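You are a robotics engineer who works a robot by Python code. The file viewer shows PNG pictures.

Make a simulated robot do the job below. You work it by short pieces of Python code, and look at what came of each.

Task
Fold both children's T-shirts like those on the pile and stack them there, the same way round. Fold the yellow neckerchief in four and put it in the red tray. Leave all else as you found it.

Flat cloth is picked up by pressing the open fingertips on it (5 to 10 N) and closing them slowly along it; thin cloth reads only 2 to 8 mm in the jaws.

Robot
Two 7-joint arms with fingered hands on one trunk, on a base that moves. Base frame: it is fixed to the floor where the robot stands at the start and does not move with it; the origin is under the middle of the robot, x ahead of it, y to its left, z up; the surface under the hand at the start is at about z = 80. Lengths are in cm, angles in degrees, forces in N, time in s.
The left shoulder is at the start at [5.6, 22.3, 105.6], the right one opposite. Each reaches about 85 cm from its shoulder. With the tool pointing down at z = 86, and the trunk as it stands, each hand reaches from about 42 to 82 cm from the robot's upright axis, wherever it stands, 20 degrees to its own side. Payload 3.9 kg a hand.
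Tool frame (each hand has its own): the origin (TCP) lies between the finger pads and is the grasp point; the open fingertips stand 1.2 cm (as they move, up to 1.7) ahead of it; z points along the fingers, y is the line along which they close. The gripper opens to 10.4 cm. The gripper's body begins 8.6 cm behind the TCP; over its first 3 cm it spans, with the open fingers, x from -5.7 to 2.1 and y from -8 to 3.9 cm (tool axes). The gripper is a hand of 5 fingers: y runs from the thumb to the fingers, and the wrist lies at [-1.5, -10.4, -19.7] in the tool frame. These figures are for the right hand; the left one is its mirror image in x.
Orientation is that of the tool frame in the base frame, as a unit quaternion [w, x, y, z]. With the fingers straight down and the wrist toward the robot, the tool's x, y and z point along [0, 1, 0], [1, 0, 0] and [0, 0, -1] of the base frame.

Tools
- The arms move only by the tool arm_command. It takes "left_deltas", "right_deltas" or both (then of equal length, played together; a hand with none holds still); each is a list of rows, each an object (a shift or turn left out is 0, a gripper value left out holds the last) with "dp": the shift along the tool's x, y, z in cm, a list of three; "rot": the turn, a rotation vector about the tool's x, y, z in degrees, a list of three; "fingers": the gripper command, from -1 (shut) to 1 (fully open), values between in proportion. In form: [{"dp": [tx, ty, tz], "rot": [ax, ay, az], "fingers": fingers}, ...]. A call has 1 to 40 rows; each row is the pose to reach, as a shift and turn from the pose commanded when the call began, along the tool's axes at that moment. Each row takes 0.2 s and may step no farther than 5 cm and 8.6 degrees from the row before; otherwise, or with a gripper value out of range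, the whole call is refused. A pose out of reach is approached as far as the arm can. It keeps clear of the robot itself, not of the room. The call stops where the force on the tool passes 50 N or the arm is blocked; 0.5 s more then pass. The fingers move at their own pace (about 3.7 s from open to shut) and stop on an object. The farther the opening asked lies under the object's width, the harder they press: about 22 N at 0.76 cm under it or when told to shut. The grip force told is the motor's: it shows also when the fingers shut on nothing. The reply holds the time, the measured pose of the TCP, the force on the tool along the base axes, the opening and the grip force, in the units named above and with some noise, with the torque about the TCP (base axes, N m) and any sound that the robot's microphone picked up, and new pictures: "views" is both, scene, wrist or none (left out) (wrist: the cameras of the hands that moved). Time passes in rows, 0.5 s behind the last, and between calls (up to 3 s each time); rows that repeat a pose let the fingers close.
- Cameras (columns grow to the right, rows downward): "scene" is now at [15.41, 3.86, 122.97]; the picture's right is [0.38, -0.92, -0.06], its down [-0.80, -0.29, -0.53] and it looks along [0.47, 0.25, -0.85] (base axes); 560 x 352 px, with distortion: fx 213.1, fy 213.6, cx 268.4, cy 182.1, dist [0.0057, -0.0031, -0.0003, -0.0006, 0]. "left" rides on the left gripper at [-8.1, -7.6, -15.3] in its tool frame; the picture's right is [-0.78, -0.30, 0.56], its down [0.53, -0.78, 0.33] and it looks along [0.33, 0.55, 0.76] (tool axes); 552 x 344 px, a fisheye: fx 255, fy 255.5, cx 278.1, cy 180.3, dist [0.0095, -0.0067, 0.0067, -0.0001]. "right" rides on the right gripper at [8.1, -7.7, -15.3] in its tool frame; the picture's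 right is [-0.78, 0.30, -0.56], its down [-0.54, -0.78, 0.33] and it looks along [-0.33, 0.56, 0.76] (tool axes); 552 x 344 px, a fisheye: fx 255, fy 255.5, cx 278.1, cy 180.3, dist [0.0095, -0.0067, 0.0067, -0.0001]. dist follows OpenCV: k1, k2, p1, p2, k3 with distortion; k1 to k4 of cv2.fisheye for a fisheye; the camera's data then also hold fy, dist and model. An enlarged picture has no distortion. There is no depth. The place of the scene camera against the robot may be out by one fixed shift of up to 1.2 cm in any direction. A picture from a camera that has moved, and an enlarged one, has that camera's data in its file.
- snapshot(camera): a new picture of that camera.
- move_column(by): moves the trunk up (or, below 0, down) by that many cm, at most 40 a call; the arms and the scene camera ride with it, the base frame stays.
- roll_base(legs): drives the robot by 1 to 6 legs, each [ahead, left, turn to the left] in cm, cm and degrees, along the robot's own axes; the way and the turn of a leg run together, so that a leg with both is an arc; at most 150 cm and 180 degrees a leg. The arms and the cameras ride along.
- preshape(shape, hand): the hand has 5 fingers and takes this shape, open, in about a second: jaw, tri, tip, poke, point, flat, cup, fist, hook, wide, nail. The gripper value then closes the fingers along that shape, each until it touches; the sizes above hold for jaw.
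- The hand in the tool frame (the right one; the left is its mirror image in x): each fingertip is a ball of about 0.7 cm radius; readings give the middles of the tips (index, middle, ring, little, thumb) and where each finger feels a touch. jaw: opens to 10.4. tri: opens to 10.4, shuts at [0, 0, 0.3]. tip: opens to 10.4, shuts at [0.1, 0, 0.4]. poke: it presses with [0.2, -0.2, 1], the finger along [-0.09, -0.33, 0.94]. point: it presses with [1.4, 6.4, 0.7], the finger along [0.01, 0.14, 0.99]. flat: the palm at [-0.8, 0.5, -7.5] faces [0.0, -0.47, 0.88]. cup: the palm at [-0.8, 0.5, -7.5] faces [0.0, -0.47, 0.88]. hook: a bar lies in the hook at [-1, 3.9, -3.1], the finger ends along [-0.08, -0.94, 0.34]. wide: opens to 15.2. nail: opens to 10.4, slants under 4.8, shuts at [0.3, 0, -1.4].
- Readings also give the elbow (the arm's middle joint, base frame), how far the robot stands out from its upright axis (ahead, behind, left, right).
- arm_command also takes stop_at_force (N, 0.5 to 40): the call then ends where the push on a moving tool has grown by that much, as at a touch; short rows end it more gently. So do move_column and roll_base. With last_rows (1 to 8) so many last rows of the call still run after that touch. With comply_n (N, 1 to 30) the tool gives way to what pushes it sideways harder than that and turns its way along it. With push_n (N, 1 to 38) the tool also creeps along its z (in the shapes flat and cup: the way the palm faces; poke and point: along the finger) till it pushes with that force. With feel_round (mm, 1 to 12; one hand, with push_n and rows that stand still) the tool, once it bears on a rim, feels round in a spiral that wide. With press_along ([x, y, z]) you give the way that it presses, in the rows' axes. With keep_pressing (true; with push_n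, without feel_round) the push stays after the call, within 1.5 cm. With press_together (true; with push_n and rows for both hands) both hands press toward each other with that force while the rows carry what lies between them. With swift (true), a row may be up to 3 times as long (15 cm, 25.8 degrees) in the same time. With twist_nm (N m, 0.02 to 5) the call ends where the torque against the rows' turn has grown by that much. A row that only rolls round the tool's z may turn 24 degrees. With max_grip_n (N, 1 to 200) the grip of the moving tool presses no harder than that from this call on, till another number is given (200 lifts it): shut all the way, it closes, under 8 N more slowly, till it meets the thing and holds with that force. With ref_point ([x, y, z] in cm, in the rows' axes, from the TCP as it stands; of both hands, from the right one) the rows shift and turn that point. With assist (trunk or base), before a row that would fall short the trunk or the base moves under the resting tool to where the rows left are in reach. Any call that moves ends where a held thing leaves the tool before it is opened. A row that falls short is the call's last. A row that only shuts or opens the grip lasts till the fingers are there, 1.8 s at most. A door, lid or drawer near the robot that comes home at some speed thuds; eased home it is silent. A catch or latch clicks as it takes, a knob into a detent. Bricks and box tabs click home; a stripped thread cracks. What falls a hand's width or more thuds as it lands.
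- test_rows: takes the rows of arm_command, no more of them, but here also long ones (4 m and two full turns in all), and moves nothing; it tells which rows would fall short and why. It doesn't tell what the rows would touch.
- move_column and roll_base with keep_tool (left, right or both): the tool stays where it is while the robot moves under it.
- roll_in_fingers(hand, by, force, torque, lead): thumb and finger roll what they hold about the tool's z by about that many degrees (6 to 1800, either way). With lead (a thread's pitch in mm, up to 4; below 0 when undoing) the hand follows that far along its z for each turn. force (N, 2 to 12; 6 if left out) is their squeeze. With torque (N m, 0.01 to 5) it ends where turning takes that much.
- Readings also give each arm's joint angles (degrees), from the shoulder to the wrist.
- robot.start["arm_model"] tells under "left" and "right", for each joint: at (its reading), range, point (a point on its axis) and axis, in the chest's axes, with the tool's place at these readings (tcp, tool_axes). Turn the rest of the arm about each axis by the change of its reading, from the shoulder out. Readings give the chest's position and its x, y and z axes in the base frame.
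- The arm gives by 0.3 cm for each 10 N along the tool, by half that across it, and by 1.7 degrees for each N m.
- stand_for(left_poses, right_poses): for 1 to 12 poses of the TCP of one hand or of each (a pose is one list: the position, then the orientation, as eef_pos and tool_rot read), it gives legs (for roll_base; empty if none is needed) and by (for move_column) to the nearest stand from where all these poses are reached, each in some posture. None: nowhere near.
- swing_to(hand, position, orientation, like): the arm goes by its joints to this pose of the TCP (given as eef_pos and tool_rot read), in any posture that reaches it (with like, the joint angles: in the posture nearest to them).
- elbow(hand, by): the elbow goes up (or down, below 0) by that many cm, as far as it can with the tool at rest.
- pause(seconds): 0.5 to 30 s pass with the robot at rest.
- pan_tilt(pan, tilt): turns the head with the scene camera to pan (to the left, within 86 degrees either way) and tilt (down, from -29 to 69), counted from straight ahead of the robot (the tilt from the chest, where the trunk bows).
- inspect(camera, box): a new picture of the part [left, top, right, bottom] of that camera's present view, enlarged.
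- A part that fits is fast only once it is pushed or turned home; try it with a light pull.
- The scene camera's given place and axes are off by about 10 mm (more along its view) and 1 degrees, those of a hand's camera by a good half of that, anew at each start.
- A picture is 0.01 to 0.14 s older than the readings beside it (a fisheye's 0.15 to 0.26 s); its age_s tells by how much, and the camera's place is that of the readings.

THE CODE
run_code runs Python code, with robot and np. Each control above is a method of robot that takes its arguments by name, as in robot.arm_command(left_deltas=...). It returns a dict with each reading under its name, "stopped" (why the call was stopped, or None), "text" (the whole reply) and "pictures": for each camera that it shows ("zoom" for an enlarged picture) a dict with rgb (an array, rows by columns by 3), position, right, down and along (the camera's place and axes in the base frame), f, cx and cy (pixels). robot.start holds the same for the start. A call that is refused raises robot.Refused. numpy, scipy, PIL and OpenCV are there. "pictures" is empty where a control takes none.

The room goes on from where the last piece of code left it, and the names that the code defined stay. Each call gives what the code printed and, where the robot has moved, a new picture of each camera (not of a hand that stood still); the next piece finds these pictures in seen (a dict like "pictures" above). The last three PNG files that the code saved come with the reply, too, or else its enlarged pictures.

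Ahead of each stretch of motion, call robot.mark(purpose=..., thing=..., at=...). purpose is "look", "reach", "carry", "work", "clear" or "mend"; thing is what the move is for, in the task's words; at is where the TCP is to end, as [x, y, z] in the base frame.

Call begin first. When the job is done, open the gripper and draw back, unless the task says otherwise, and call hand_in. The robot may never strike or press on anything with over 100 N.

Request:
begin()

```text
The code runs in /workdir/runs/start0.
time: 0.0
left_eef_pos: [37.41, 42.68, 90.67]
left_tool_rot: [0.001, 0.708, 0.706, -0.001]
left_wrist_force: [0.0, 0.0, 0.0]
left_wrist_torque: [0.0, 0.0, 0.0]
left_opening: 10.35
left_grip_force: 0.0
left_shape: jaw
left_fingertips: [[-0.57, 5.82, 0.26], [1.22, 5.85, 0.43], [2.81, 6.1, 0.06], [4.32, 5.69, -1.89], [-0.12, -5.91, 0.17]]
left_joint angles: [0.4, 61.7, 40.7, 129.0, 69.7, -95.6, 18.4]
left_elbow: [4.9, 51.8, 91.2]
right_eef_pos: [56.02, -0.32, 99.04]
right_tool_rot: [0.0, 0.707, 0.707, -0.001]
right_wrist_force: [0.0, 0.0, 0.0]
right_wrist_torque: [0.0, 0.0, 0.0]
right_opening: 10.37
right_grip_force: 0.0
right_shape: jaw
right_fingertips: [[0.62, 5.79, 0.28], [-1.09, 5.94, 0.4], [-2.88, 5.9, -0.05], [-4.35, 5.66, -1.91], [0.02, -5.95, 0.13]]
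right_joint angles: [106.1, 16.5, -75.0, 92.0, -118.6, 95.9, -109.9]
right_elbow: [37.2, -29.8, 110.0]
trunk travel left (down, up): [-18.0, 21.1]
robot x, y, heading: [0.14, 0.04, 0.0]
stands out: [64.0, 42.0, 59.0, 36.0]
chest position: [1.75, 0.19, 106.21]
chest axes: [[0.9871, -0.0003, -0.1604], [0.0, 1.0, -0.0018], [0.1604, 0.0018, 0.9871]]
head pan, tilt: [22.4, 49.4]
at 0 s; pictures: scene, right, left
```

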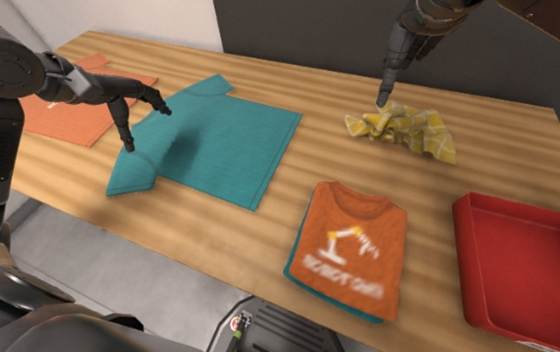

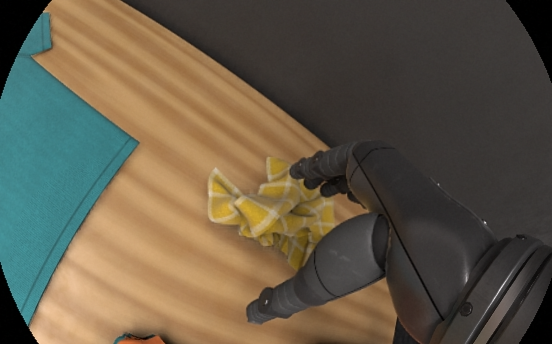

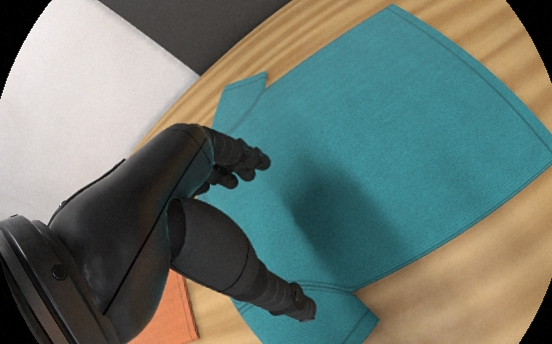

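```python
import os, json
print(os.getcwd(), os.listdir('.'))
print(robot.start.keys())
for k,v in robot.start['pictures'].items():
    print(k, {a:(b if a!='rgb' else b.shape) for a,b in v.items()})
print(robot.start['arm_model'])
print([m for m in dir(robot) if not m.startswith('_')])
from PIL import Image
r=robot.inspect(camera='scene', box=[270,160,430,340]); 
print({a:(b if a!='rgb' else b.shape) for a,b in r['pictures']['zoom'].items()})
r=robot.inspect(camera='scene', box=[0,20,200,200]); 
r=robot.inspect(camera='scene', box=[320,80,480,180]); 
```

```text
/workdir/runs/start0 ['now.json', '.link', '.new', '.mark', '.shown', 'printed.txt', 'pics']
dict_keys(['stopped', 'text', 'time', 'left_eef_pos', 'left_tool_rot', 'left_wrist_force', 'left_wrist_torque', 'left_opening', 'left_grip_force', 'left_shape', 'left_fingertips', 'left_joint angles', 'left_elbow', 'right_eef_pos', 'right_tool_rot', 'right_wrist_force', 'right_wrist_torque', 'right_opening', 'right_grip_force', 'right_shape', 'right_fingertips', 'right_joint angles', 'right_elbow', 'trunk travel left (down, up)', 'robot x, y, heading', 'stands out', 'chest position', 'chest axes', 'head pan, tilt', 'pictures', 'arm_model'])
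scene {'position': array([ 15.41,   3.86, 122.97]), 'right': array([ 0.3767, -0.9244, -0.0595]), 'down': array([-0.7968, -0.2906, -0.5297]), 'along': array([ 0.4724,  0.247 , -0.8461]), 'f': 213.1, 'cx': 268.4, 'cy': 182.1, 'fy': 213.6, 'dist': array([ 0.0057, -0.0031, -0.0003, -0.0006,  0.    ]), 'model': 'radial', 'age_s': 0.038, 'rgb': (352, 560, 3)}
right {'position': array([ 48.41,   7.84, 114.28]), 'right': array([ 0.2958, -0.7754,  0.5579]), 'down': array([-0.7778, -0.5346, -0.3305]), 'along': array([ 0.5545, -0.3362, -0.7613]), 'f': 255.0, 'cx': 278.1, 'cy': 180.3, 'fy': 255.5, 'dist': array([ 0.0095, -0.0067,  0.0067, -0.0001]), 'model': 'fisheye', 'age_s': 0.207, 'rgb': (344, 552, 3)}
left {'position': array([ 29.81,  34.58, 106.02]), 'right': array([-0.2982, -0.7766, -0.555 ]), 'down': array([-0.7757,  0.536 , -0.333 ]), 'along': array([ 0.5561,  0.3312, -0.7623]), 'f': 255.0, 'cx': 278.1, 'cy': 180.3, 'fy': 255.5, 'dist': array([ 0.0095, -0.0067,  0.0067, -0.0001]), 'model': 'fisheye', 'age_s': 0.213, 'rgb': (344, 552, 3)}
{'left': {'at': [0.4, 61.69, 40.71, 129.02, 69.65, -95.57, 18.36], 'range': [[-66.0, 170.0], [-23.0, 147.0], [-147.0, 147.0], [2.0, 144.0], [-164.0, 164.0], [-115.0, 115.0], [-172.0, 172.0]], 'point': [[3.85, 15.16, 0.07], [3.85, 22.11, 0.09], [3.88, 30.78, -4.56], [5.48, 51.6, -14.23], [12.07, 50.31, -6.99], [24.06, 43.83, 8.41], [28.03, 43.83, 4.61]], 'axis': [[0.0003, -1.0, -0.0018], [1.0, 0.0003, 0.0083], [-0.0037, -0.8813, 0.4726], [0.6578, -0.3581, -0.6626], [-0.5829, 0.3152, -0.749], [-0.2185, -0.9486, -0.2291], [-0.7224, -0.0006, 0.6915]], 'slides': [False, False, False, False, False, False, False], 'tcp': [37.53, 42.35, -9.38], 'tool_axes': [[0.0008, 1.0, 0.0017], [0.987, -0.001, 0.1608], [0.1608, 0.0015, -0.987]]}, 'right': {'at':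 [106.09, 16.55, -75.02, 92.0, -118.65, 95.88, -109.9], 'range': [[-66.0, 170.0], [-23.0, 147.0], [-147.0, 147.0], [2.0, 144.0], [-164.0, 164.0], [-115.0, 115.0], [-172.0, 172.0]], 'point': [[3.86, -15.54, 0.02], [3.86, -22.5, 0.01], [12.91, -25.3, 2.62], [34.41, -29.98, 9.38], [37.81, -21.44, 13.01], [41.1, -2.22, 19.52], [45.07, -2.21, 15.72]], 'axis': [[0.0003, -1.0, -0.0018], [0.2783, 0.0018, -0.9605], [0.9208, -0.285, 0.2663], [-0.3395, -0.2495, 0.9069], [0.1598, 0.9349, 0.317], [-0.6507, 0.3413, -0.6784], [0.7221, 0.0015, -0.6918]], 'slides': [False, False, False, False, False, False, False], 'tcp': [54.57, -0.68, 1.73], 'tool_axes': [[-0.0005, 1.0, 0.0017], [0.9871, 0.0002, 0.1603], [0.1603, 0.0018, -0.9871]]}}
['Refused', 'start']
{'position': array([ 15.41,   3.86, 122.97]), 'right': array([ 0.3767, -0.9244, -0.0595]), 'down': array([-0.7968, -0.2906, -0.5297]), 'along': array([ 0.4724,  0.247 , -0.8461]), 'f': 415.5, 'cx': 120.8, 'cy': 42.9, 'age_s': 0.038, 'rgb': (350, 560, 3)}
at 0 s; pictures: 002_zoom.png, 003_zoom.png, 004_zoom.png
```

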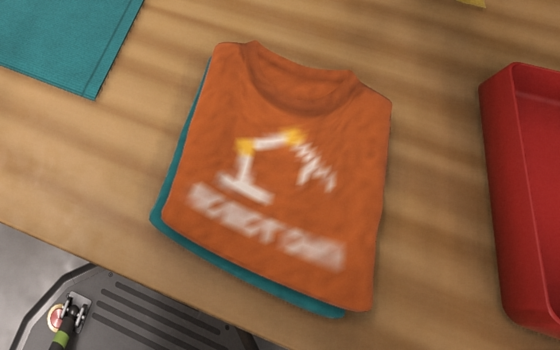

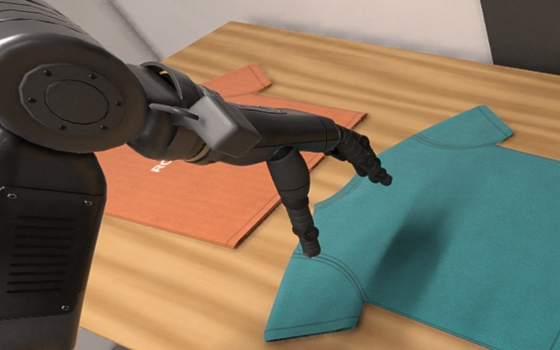

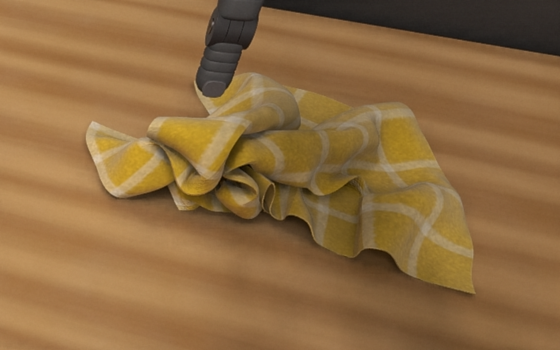

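```python
import cv2, numpy as np
from scipy.spatial.transform import Rotation as Rot, Slerp
np.set_printoptions(precision=2, suppress=True, linewidth=150)
def proj(c,P):
    P=np.asarray(P,float); d=P-np.asarray(c['position'])
    x=d@np.asarray(c['right']); y=d@np.asarray(c['down']); z=d@np.asarray(c['along'])
    f=c['f']; fy=c.get('fy',f); m=c.get('model',None)
    if m=='fisheye':
        r=np.hypot(x,y); th=np.arctan2(r,z); k=c['dist']
        td=th*(1+k[0]*th**2+k[1]*th**4+k[2]*th**6+k[3]*th**8)
        s=td/np.maximum(r,1e-9); u=c['cx']+f*x*s; v=c['cy']+fy*y*s
        ok=th<1.35
    else:
        ok=z>1; z=np.maximum(z,1e-3); a=x/z; b=y/z
        if m=='radial':
            k=c['dist']; r2=a*a+b*b; ok=ok&(r2<4); g=1+k[0]*r2+k[1]*r2**2+k[4]*r2**3
            a,b=a*g+2*k[2]*a*b+k[3]*(r2+2*a*a), b*g+k[2]*(r2+2*b*b)+2*k[3]*a*b
        u=c['cx']+f*a; v=c['cy']+fy*b
    return np.where(ok,u,-1e3),np.where(ok,v,-1e3)
def ray(c,u,v):
    f=c['f']; fy=c.get('fy',f); m=c.get('model',None)
    a=(u-c['cx'])/f; b=(v-c['cy'])/fy
    if m=='fisheye':
        td=np.hypot(a,b); k=c['dist']; th=td
        for i in range(10): th=td/(1+k[0]*th**2+k[1]*th**4+k[2]*th**6+k[3]*th**8)
        d=np.array([a/max(td,1e-9)*np.sin(th),b/max(td,1e-9)*np.sin(th),np.cos(th)])
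    elif m=='radial':
        K=np.array([[f,0,c['cx']],[0,fy,c['cy']],[0,0,1]])
        p=cv2.undistortPoints(np.array([[[u,v]]],float),K,np.array(c['dist']))[0,0]; d=np.array([p[0],p[1],1])
    else: d=np.array([a,b,1])
    w=d[0]*np.asarray(c['right'])+d[1]*np.asarray(c['down'])+d[2]*np.asarray(c['along'])
    return w/np.linalg.norm(w)
def hit(c,u,v,z=80):
    d=ray(c,u,v); p=np.asarray(c['position']); return p+d*(z-p[2])/d[2]
def tri(obs):
    A=np.zeros((3,3)); b=np.zeros(3)
    for c,u,v in obs:
        d=ray(c,u,v); M=np.eye(3)-np.outer(d,d); A+=M; b+=M@np.asarray(c['position'])
    p=np.linalg.solve(A,b)
    return p,[float(np.linalg.norm(np.cross(p-c['position'],ray(c,u,v)))) for c,u,v in obs]
def ortho(cs,xr,yr,s=8,z=80,grid=5,name=None,pts=None):
    if isinstance(cs,dict): cs=[cs]
    xs=xr[1]-(np.arange(int((xr[1]-xr[0])*s))+.5)/s; ys=yr[1]-(np.arange(int((yr[1]-yr[0])*s))+.5)/s
    X,Y=np.meshgrid(xs,ys,indexing='ij'); P=np.stack([X,Y,np.full_like(X,z)],-1)
    out=np.zeros(X.shape+(3,),np.uint8)
    for c in cs:
        u,v=proj(c,P); h,w=c['rgb'].shape[:2]
        im=cv2.remap(np.ascontiguousarray(c['rgb']),u.astype(np.float32),v.astype(np.float32),cv2.INTER_CUBIC)
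        m=(u>=1)&(u<=w-2)&(v>=1)&(v<=h-2); out[m]=im[m]
    raw=out.copy()
    if grid:
        ov=out.copy()
        for x in range(int(np.ceil(xr[0]/grid))*grid,int(xr[1])+1,grid):
            r=int((xr[1]-x)*s); cv2.line(ov,(0,r),(out.shape[1],r),(255,255,255),1)
        for y in range(int(np.ceil(yr[0]/grid))*grid,int(yr[1])+1,grid):
            q=int((yr[1]-y)*s); cv2.line(ov,(q,0),(q,out.shape[0]),(255,255,255),1)
        out=cv2.addWeighted(ov,0.3,out,0.7,0)
        for x in range(int(np.ceil(xr[0]/grid))*grid,int(xr[1])+1,grid):
            r=int((xr[1]-x)*s); cv2.putText(out,str(x),(2,r-2),0,0.4,(255,255,0),1,cv2.LINE_AA)
        for y in range(int(np.ceil(yr[0]/grid))*grid,int(yr[1])+1,grid):
            q=int((yr[1]-y)*s); cv2.putText(out,str(y),(q+2,12),0,0.4,(255,255,0),1,cv2.LINE_AA)
    if pts is not None:
        for p in pts: cv2.circle(out,(int((yr[1]-p[1])*s),int((xr[1]-p[0])*s)),3,(255,0,255),-1)
    if name: Image.fromarray(out).save(name)
    return raw
S0=robot.start['pictures']
ortho(S0['scene'],(10,95),(-45,125),s=7,name='o_scene.png',grid=10)
ortho(S0['left'],(10,95),(-10,100),s=8,name='o_left.png',grid=5)
ortho(S0['right'],(10,95),(-40,60),s=8,name='o_right.png',grid=5)
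```

```text
at 0 s; pictures: o_scene.png, o_left.png, o_right.png
```

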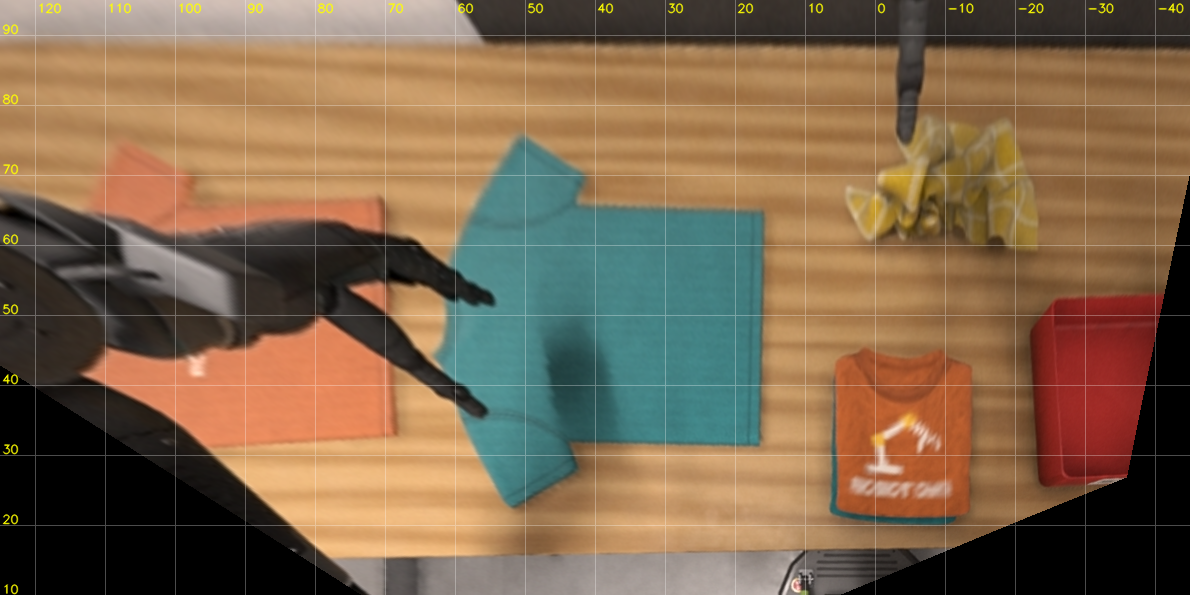

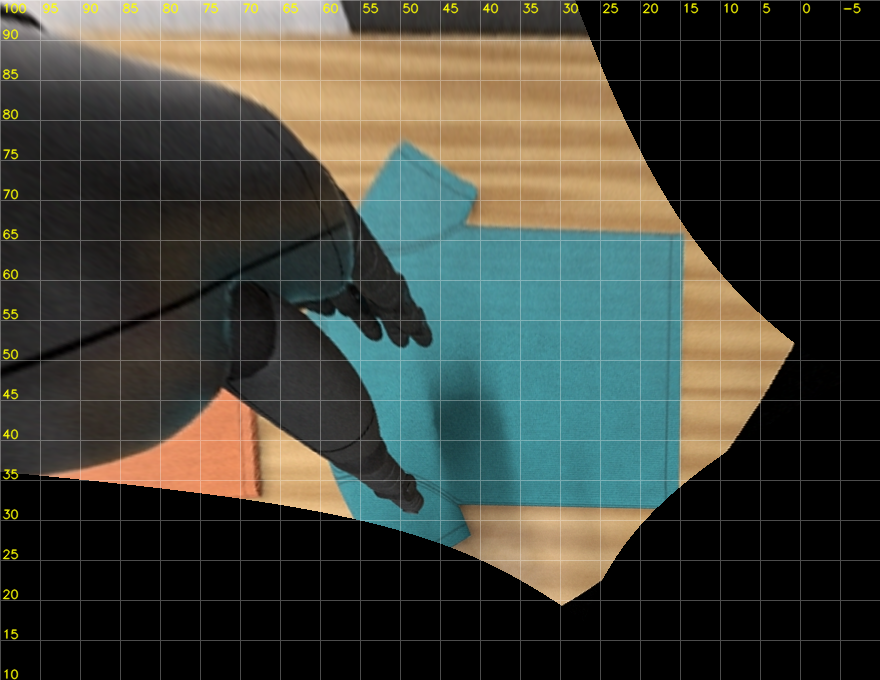

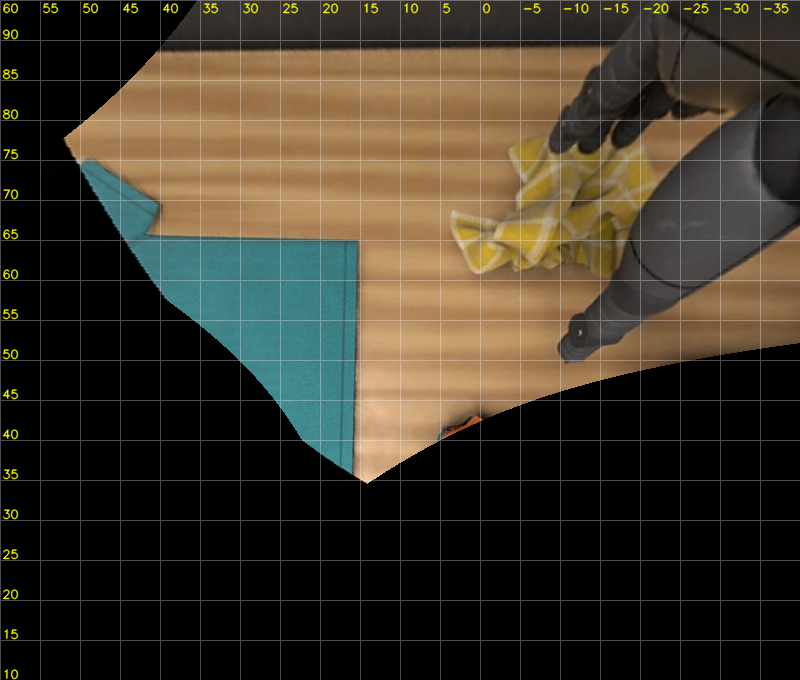

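```python
robot.mark(purpose='look', thing='red tray and pile', at=[56.02,-0.32,99.04])
r=robot.pan_tilt(pan=-15, tilt=52); cR=r['pictures']['scene']
Image.fromarray(cR['rgb']).resize((1120,704),Image.LANCZOS).save('a.png')
ortho(cR,(10,95),(-90,40),s=8,name='b.png',grid=10)
u,v=proj(cR,np.array([31,-4,82.])); print(u,v)
z=robot.inspect(camera='scene', box=[int(u)-100,int(v)-70,int(u)+100,int(v)+70])['pictures']['zoom']; zP=z
Image.fromarray(z['rgb']).resize((1120,700),Image.LANCZOS).save('c.png')
```

```text
249.08700677749056 212.06374202701028
at 1 s; pictures: scene, a.png, b.png, c.png
```

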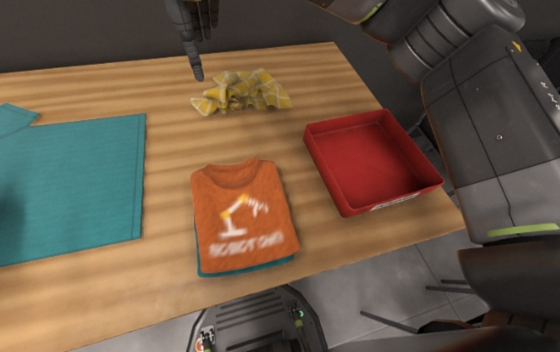

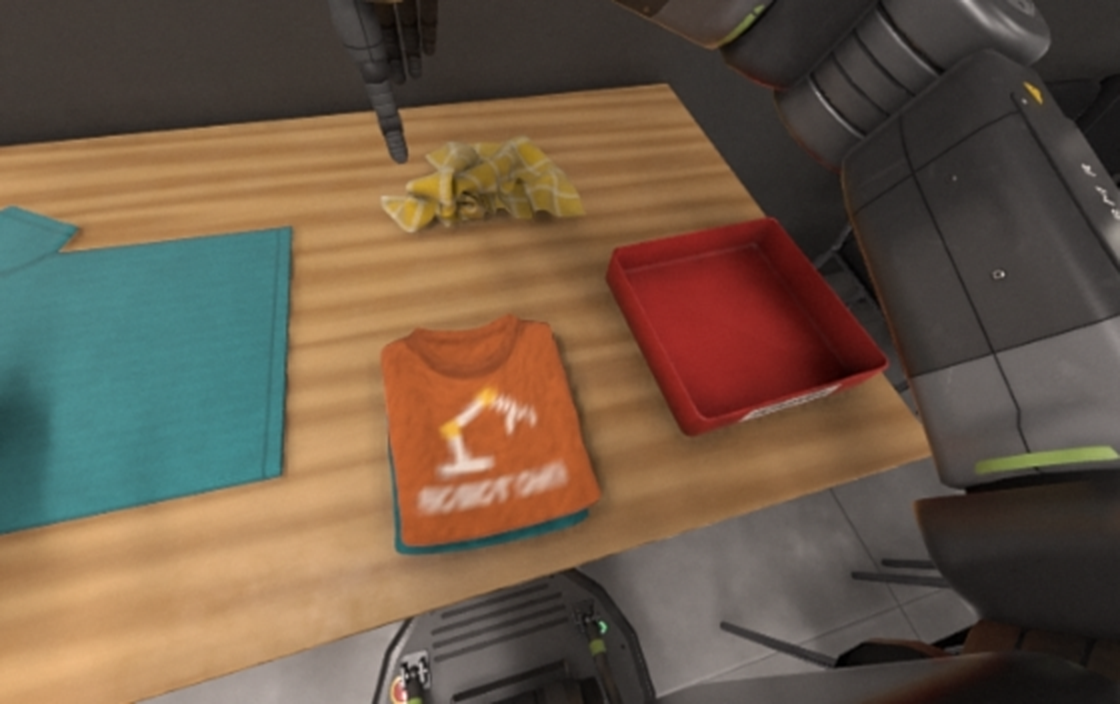

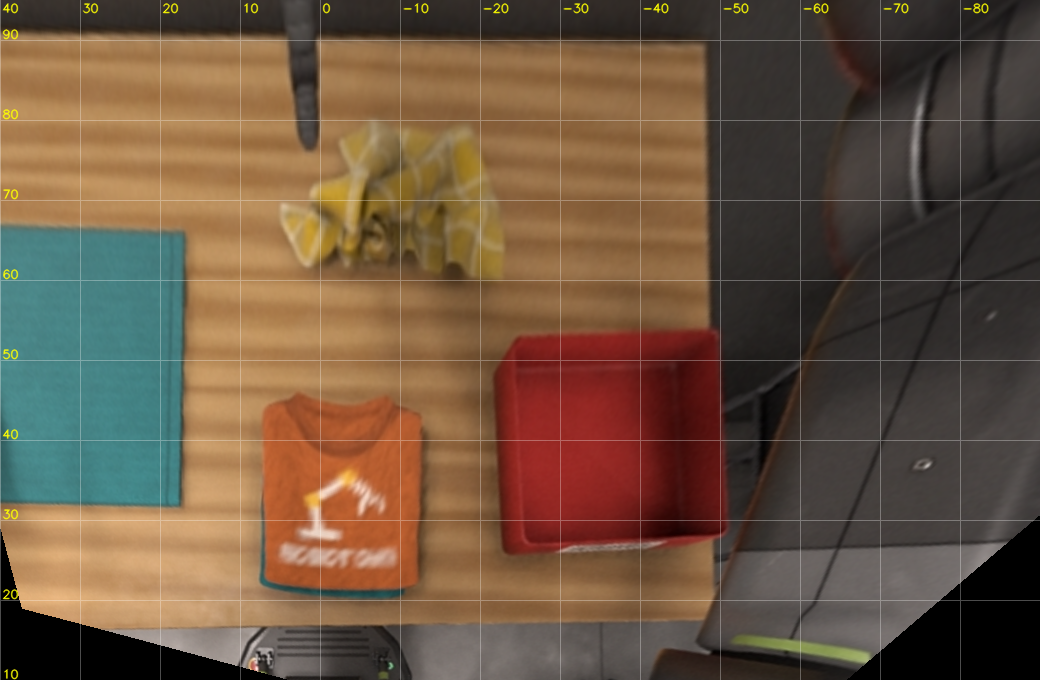

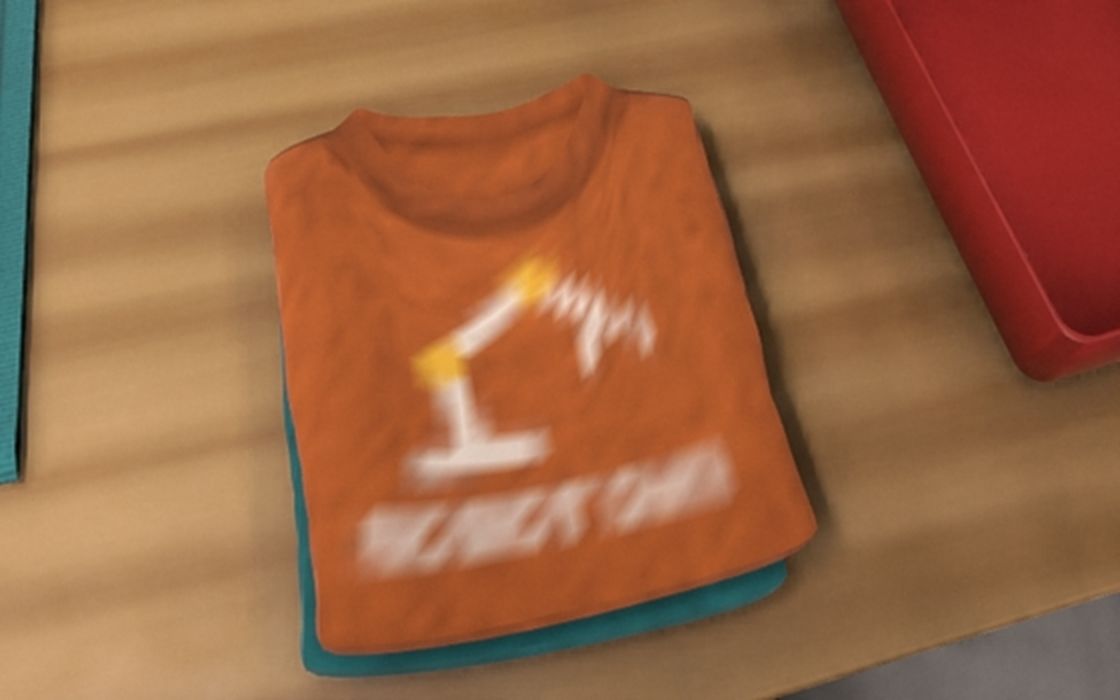

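```python
robot.mark(purpose='look', thing="children's T-shirts", at=[37.41,42.68,90.67])
r=robot.pan_tilt(pan=50, tilt=42); cL=r['pictures']['scene']
Image.fromarray(cL['rgb']).resize((1120,704),Image.LANCZOS).save('a.png')
ortho(cL,(10,95),(5,160),s=7,name='b.png',grid=10)
u,v=proj(cL,np.array([48,90,80.])); print(u,v)
z=robot.inspect(camera='scene', box=[int(u)-80,int(v)-50,int(u)+80,int(v)+50])['pictures']['zoom']
Image.fromarray(z['rgb']).resize((1120,700),Image.LANCZOS).save('c.png')
```

```text
219.1471116162502 109.62743044458196
at 3 s; pictures: scene, a.png, b.png, c.png
```

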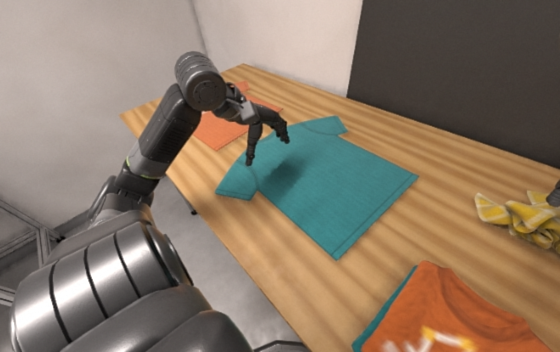

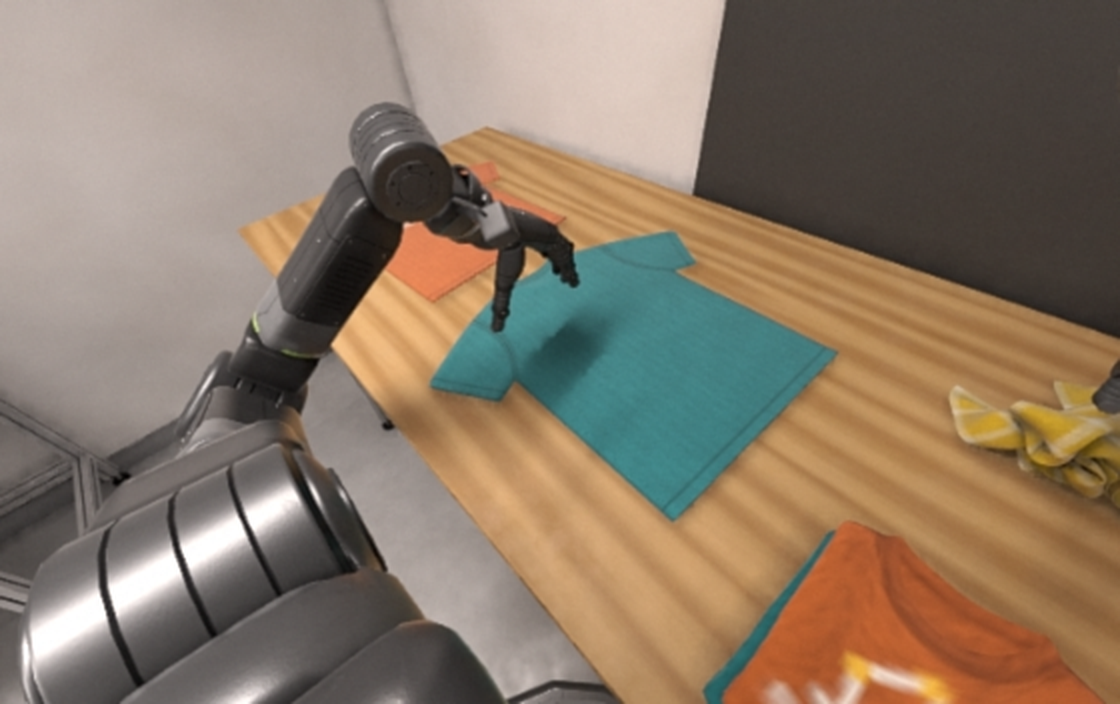

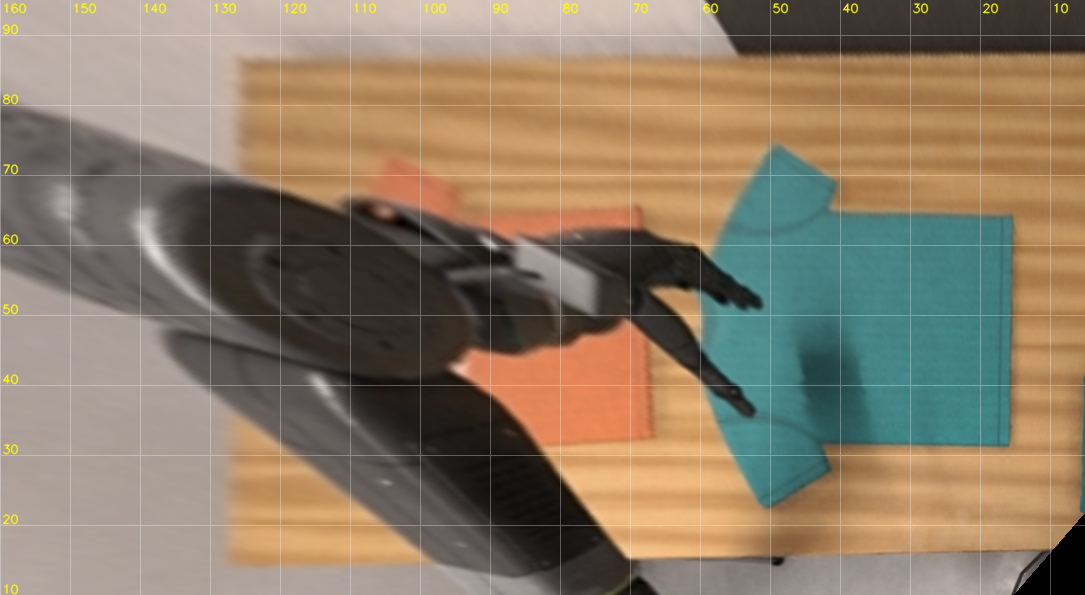

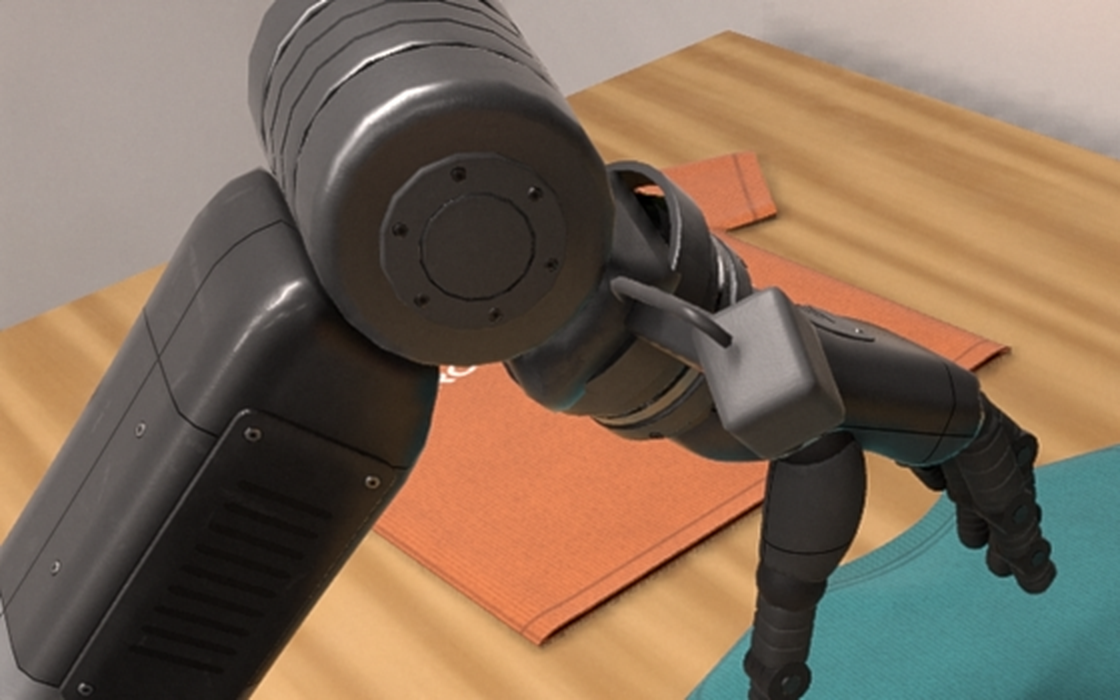

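```python
from scipy.optimize import least_squares
AM=robot.start['arm_model']
ST=dict(robot.start); ST.update(r)
def q2R(q): return Rot.from_quat([q[1],q[2],q[3],q[0]])
def R2q(R): q=R.as_quat(); return [float(q[3]),float(q[0]),float(q[1]),float(q[2])]
def fk_chest(h,q,full=False):
    m=AM[h]; R=np.eye(3); t=np.zeros(3); pts=[]
    for i in range(7):
        a=np.array(m['axis'][i]); a/=np.linalg.norm(a); p=np.array(m['point'][i])
        pts.append(R@p+t)
        Ri=Rot.from_rotvec(a*np.radians(q[i]-m['at'][i])).as_matrix()
        t=R@(p-Ri@p)+t; R=R@Ri
    P=R@np.array(m['tcp'])+t; A=R@np.array(m['tool_axes']).T
    return (P,A,np.array(pts)) if full else (P,A)
def fk(h,q,cp=None,ca=None):
    cp=np.array(ST['chest position']) if cp is None else np.array(cp); C=np.array(ST['chest axes'] if ca is None else ca).T
    P,A,pts=fk_chest(h,q,True); return C@P+cp, C@A, pts@C.T+cp
def ik(h,P,R,q0=None,cp=None,ca=None,w=0.003):
    q0=np.array(ST[h+'_joint angles'] if q0 is None else q0,float); rg=np.array(AM[h]['range'])
    def f(q):
        p,A,_=fk(h,q,cp,ca); return np.r_[p-P, 30*Rot.from_matrix(A@R.as_matrix().T).as_rotvec(), w*(q-q0)]
    s=least_squares(f,np.clip(q0,rg[:,0]+1,rg[:,1]-1),bounds=(rg[:,0],rg[:,1]))
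    return s.x, float(np.linalg.norm(s.fun[:6]))
R0=Rot.from_matrix(np.array([[0,1,0],[1,0,0],[0,0,-1]]).T)
def ori(yaw=0,pitch=0,roll=0):
    # yaw about base z (tool y heading); pitch>0: fingers point toward the tool's +y heading; roll>0: fingers point to the left of that heading
    return Rot.from_euler('z',yaw,degrees=True)*Rot.from_euler('y',-pitch,degrees=True)*Rot.from_euler('x',roll,degrees=True)*R0
for h in ('left','right'):
    print(fk(h,ST[h+'_joint angles'])[0], ST[h+'_eef_pos']); print(fk(h,ST[h+'_joint angles'])[2])
def pose(p,R): return [float(x) for x in p]+R2q(R)
print(robot.stand_for(left_poses=[pose([71,49,81.5],ori()),pose([44,49,83],ori(0,30))], right_poses=[pose([62,19,81.5],ori()),pose([53,19,83],ori(0,30))]))
print(robot.stand_for(left_poses=[pose([27,50,81.5],ori()),pose([53,50,83],ori(0,-20))], right_poses=[pose([35,19,81.5],ori()),pose([44,19,83],ori(0,-20))]))
for dz in (0,10,20):
  for h,y in (('left',14),('right',-16)):
    out=[]
    for x in (25,30,35,40,45,50,60,70,75,80):
        q,e=ik(h,np.array([x,y,81.5]),ori(),cp=np.array(ST['chest position'])+[0,0,dz]); out.append((x,round(e,1)))
    print(dz,h,out)
```

```text
[37.29 42.55 90.83] [37.42, 42.69, 90.67]
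[[  5.56  15.35 105.63]
 [  5.56  22.3  105.64]
 [  4.85  30.96 101.03]
 [  4.88  51.77  91.2 ]
 [ 12.55  50.5   97.28]
 [ 26.88  44.08 110.57]
 [ 30.18  44.07 106.17]]
[55.9  -0.49 99.17] [56.07, -0.36, 99.02]
[[  5.56 -15.35 105.64]
 [  5.56 -22.31 105.64]
 [ 14.92 -25.1  106.77]
 [ 37.23 -29.76 110.01]
 [ 41.17 -21.21 113.04]
 [ 45.48  -1.99 118.91]
 [ 48.78  -1.99 114.52]]
{'stopped': None, 'text': 'legs: [[7.5, 7.5, 0.0]]\nby: 0.0', 'legs': [[7.5, 7.5, 0.0]], 'by': 0.0, 'pictures': {}}
{'stopped': None, 'text': 'legs: [[0.0, 7.5, 0.0]]\nby: 0.0', 'legs': [[0.0, 7.5, 0.0]], 'by': 0.0, 'pictures': {}}
0 left [(25, 9.6), (30, 6.2), (35, 2.4), (40, 0.0), (45, 0.0), (50, 0.0), (60, 0.0), (70, 0.0), (75, 0.0), (80, 1.2)]
0 right [(25, 10.6), (30, 6.9), (35, 2.9), (40, 0.0), (45, 0.0), (50, 0.0), (60, 0.0), (70, 0.0), (75, 0.0), (80, 1.0)]
10 left [(25, 4.9), (30, 2.1), (35, 0.0), (40, 0.0), (45, 0.0), (50, 0.0), (60, 0.0), (70, 0.0), (75, 0.0), (80, 2.5)]
10 right [(25, 5.7), (30, 2.7), (35, 0.0), (40, 0.0), (45, 0.0), (50, 0.0), (60, 0.0), (70, 0.0), (75, 0.0), (80, 2.3)]
20 left [(25, 0.0), (30, 0.0), (35, 0.0), (40, 0.0), (45, 0.0), (50, 0.0), (60, 0.0), (70, 0.0), (75, 1.0), (80, 5.2)]
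20 right [(25, 4.0), (30, 3.2), (35, 2.1), (40, 1.0), (45, 0.0), (50, 0.0), (60, 0.0), (70, 0.0), (75, 0.8), (80, 5.0)]
at 3 s; pictures: scene
```

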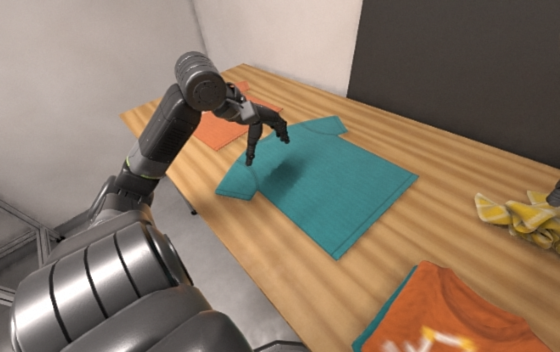

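```python
def upd(r):
    ST.update({k:v for k,v in r.items() if k!='pictures'}); return r
def brief(r=None):
    s=ST
    print('t',s['time'],'stopped:',s.get('stopped'))
    for h in ('left','right'):
        print(h[0],s[h+'_eef_pos'],'F',s[h+'_wrist_force'],'op',s[h+'_opening'],'g',s[h+'_grip_force'],'q',s[h+'_joint angles'],'el',s[h+'_elbow'])
robot.mark(purpose='reach', thing="teal T-shirt", at=[62,19,84])
r=upd(robot.move_column(by=12)); print(r['text'])
r=upd(robot.roll_base(legs=[[0,35,0]])); cA=r['pictures']['scene']; 
r=upd(robot.pan_tilt(pan=0,tilt=52)); cB=r['pictures']['scene']; print(r['text'])
ortho(cA,(10,95),(5,135),s=8,name='a.png',grid=10)
ortho(cB,(10,95),(-30,100),s=8,name='b.png',grid=10)
```

```text
time: 5.3
left_eef_pos: [37.41, 42.72, 102.57]
left_tool_rot: [-0.001, 0.708, 0.706, -0.001]
left_wrist_force: [0.1, 0.1, -0.2]
left_wrist_torque: [-0.02, 0.01, -0.01]
left_opening: 10.35
left_grip_force: 0.1
left_shape: jaw
left_fingertips: [[-0.57, 5.82, 0.26], [1.22, 5.85, 0.43], [2.81, 6.1, 0.06], [4.32, 5.69, -1.89], [-0.12, -5.91, 0.17]]
left_joint angles: [2.8, 62.7, 27.7, 123.8, 65.6, -93.0, 18.3]
left_elbow: [3.9, 51.8, 104.3]
right_eef_pos: [56.05, -0.26, 110.94]
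right_tool_rot: [0.0, 0.707, 0.707, 0.0]
right_wrist_force: [0.1, 0.0, 0.0]
right_wrist_torque: [0.0, 0.02, 0.0]
right_opening: 10.37
right_grip_force: 0.0
right_shape: jaw
right_fingertips: [[0.62, 5.79, 0.28], [-1.09, 5.94, 0.4], [-2.88, 5.9, -0.05], [-4.35, 5.66, -1.91], [0.02, -5.95, 0.13]]
right_joint angles: [105.3, 15.7, -86.7, 83.8, -112.2, 84.4, -111.4]
right_elbow: [33.1, -29.3, 126.0]
trunk travel left (down, up): [-30.0, 9.1]
robot x, y, heading: [0.14, 0.04, 0.0]
stands out: [64.0, 37.0, 60.0, 36.0]
chest position: [-1.96, 0.23, 118.53]
chest axes: [[0.9995, -0.0001, -0.0329], [0.0, 1.0, -0.0019], [0.0329, 0.0019, 0.9995]]
head pan, tilt: [49.9, 42.0]
time: 9.8
left_eef_pos: [37.44, 77.08, 102.66]
left_tool_rot: [0.0, 0.708, 0.706, 0.0]
left_wrist_force: [0.0, -0.4, -0.1]
left_wrist_torque: [0.05, 0.0, 0.03]
left_opening: 10.35
left_grip_force: 0.1
left_shape: jaw
left_fingertips: [[-0.57, 5.82, 0.26], [1.22, 5.85, 0.43], [2.81, 6.1, 0.06], [4.32, 5.69, -1.89], [-0.12, -5.91, 0.17]]
left_joint angles: [2.8, 62.7, 27.8, 123.7, 65.6, -93.0, 18.3]
left_elbow: [4.0, 86.2, 104.3]
right_eef_pos: [56.03, 34.07, 111.04]
right_tool_rot: [0.0, 0.708, 0.706, 0.0]
right_wrist_force: [-0.1, 0.0, -0.1]
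right_wrist_torque: [0.0, -0.02, 0.0]
right_opening: 10.37
right_grip_force: 0.0
right_shape: jaw
right_fingertips: [[0.62, 5.79, 0.28], [-1.09, 5.94, 0.4], [-2.88, 5.9, -0.05], [-4.35, 5.66, -1.91], [0.02, -5.95, 0.13]]
right_joint angles: [105.3, 15.7, -86.6, 83.8, -112.2, 84.4, -111.4]
right_elbow: [33.1, 5.1, 126.1]
trunk travel left (down, up): [-30.0, 9.2]
robot x, y, heading: [-0.27, 34.57, 0.0]
stands out: [64.0, 37.0, 60.0, 35.0]
chest position: [-1.97, 34.58, 118.53]
chest axes: [[0.9995, -0.0009, -0.0326], [0.0008, 1.0, -0.0018], [0.0326, 0.0018, 0.9995]]
head pan, tilt: [0.0, 52.1]
at 10 s; pictures: scene, right, left, a.png, b.png
```

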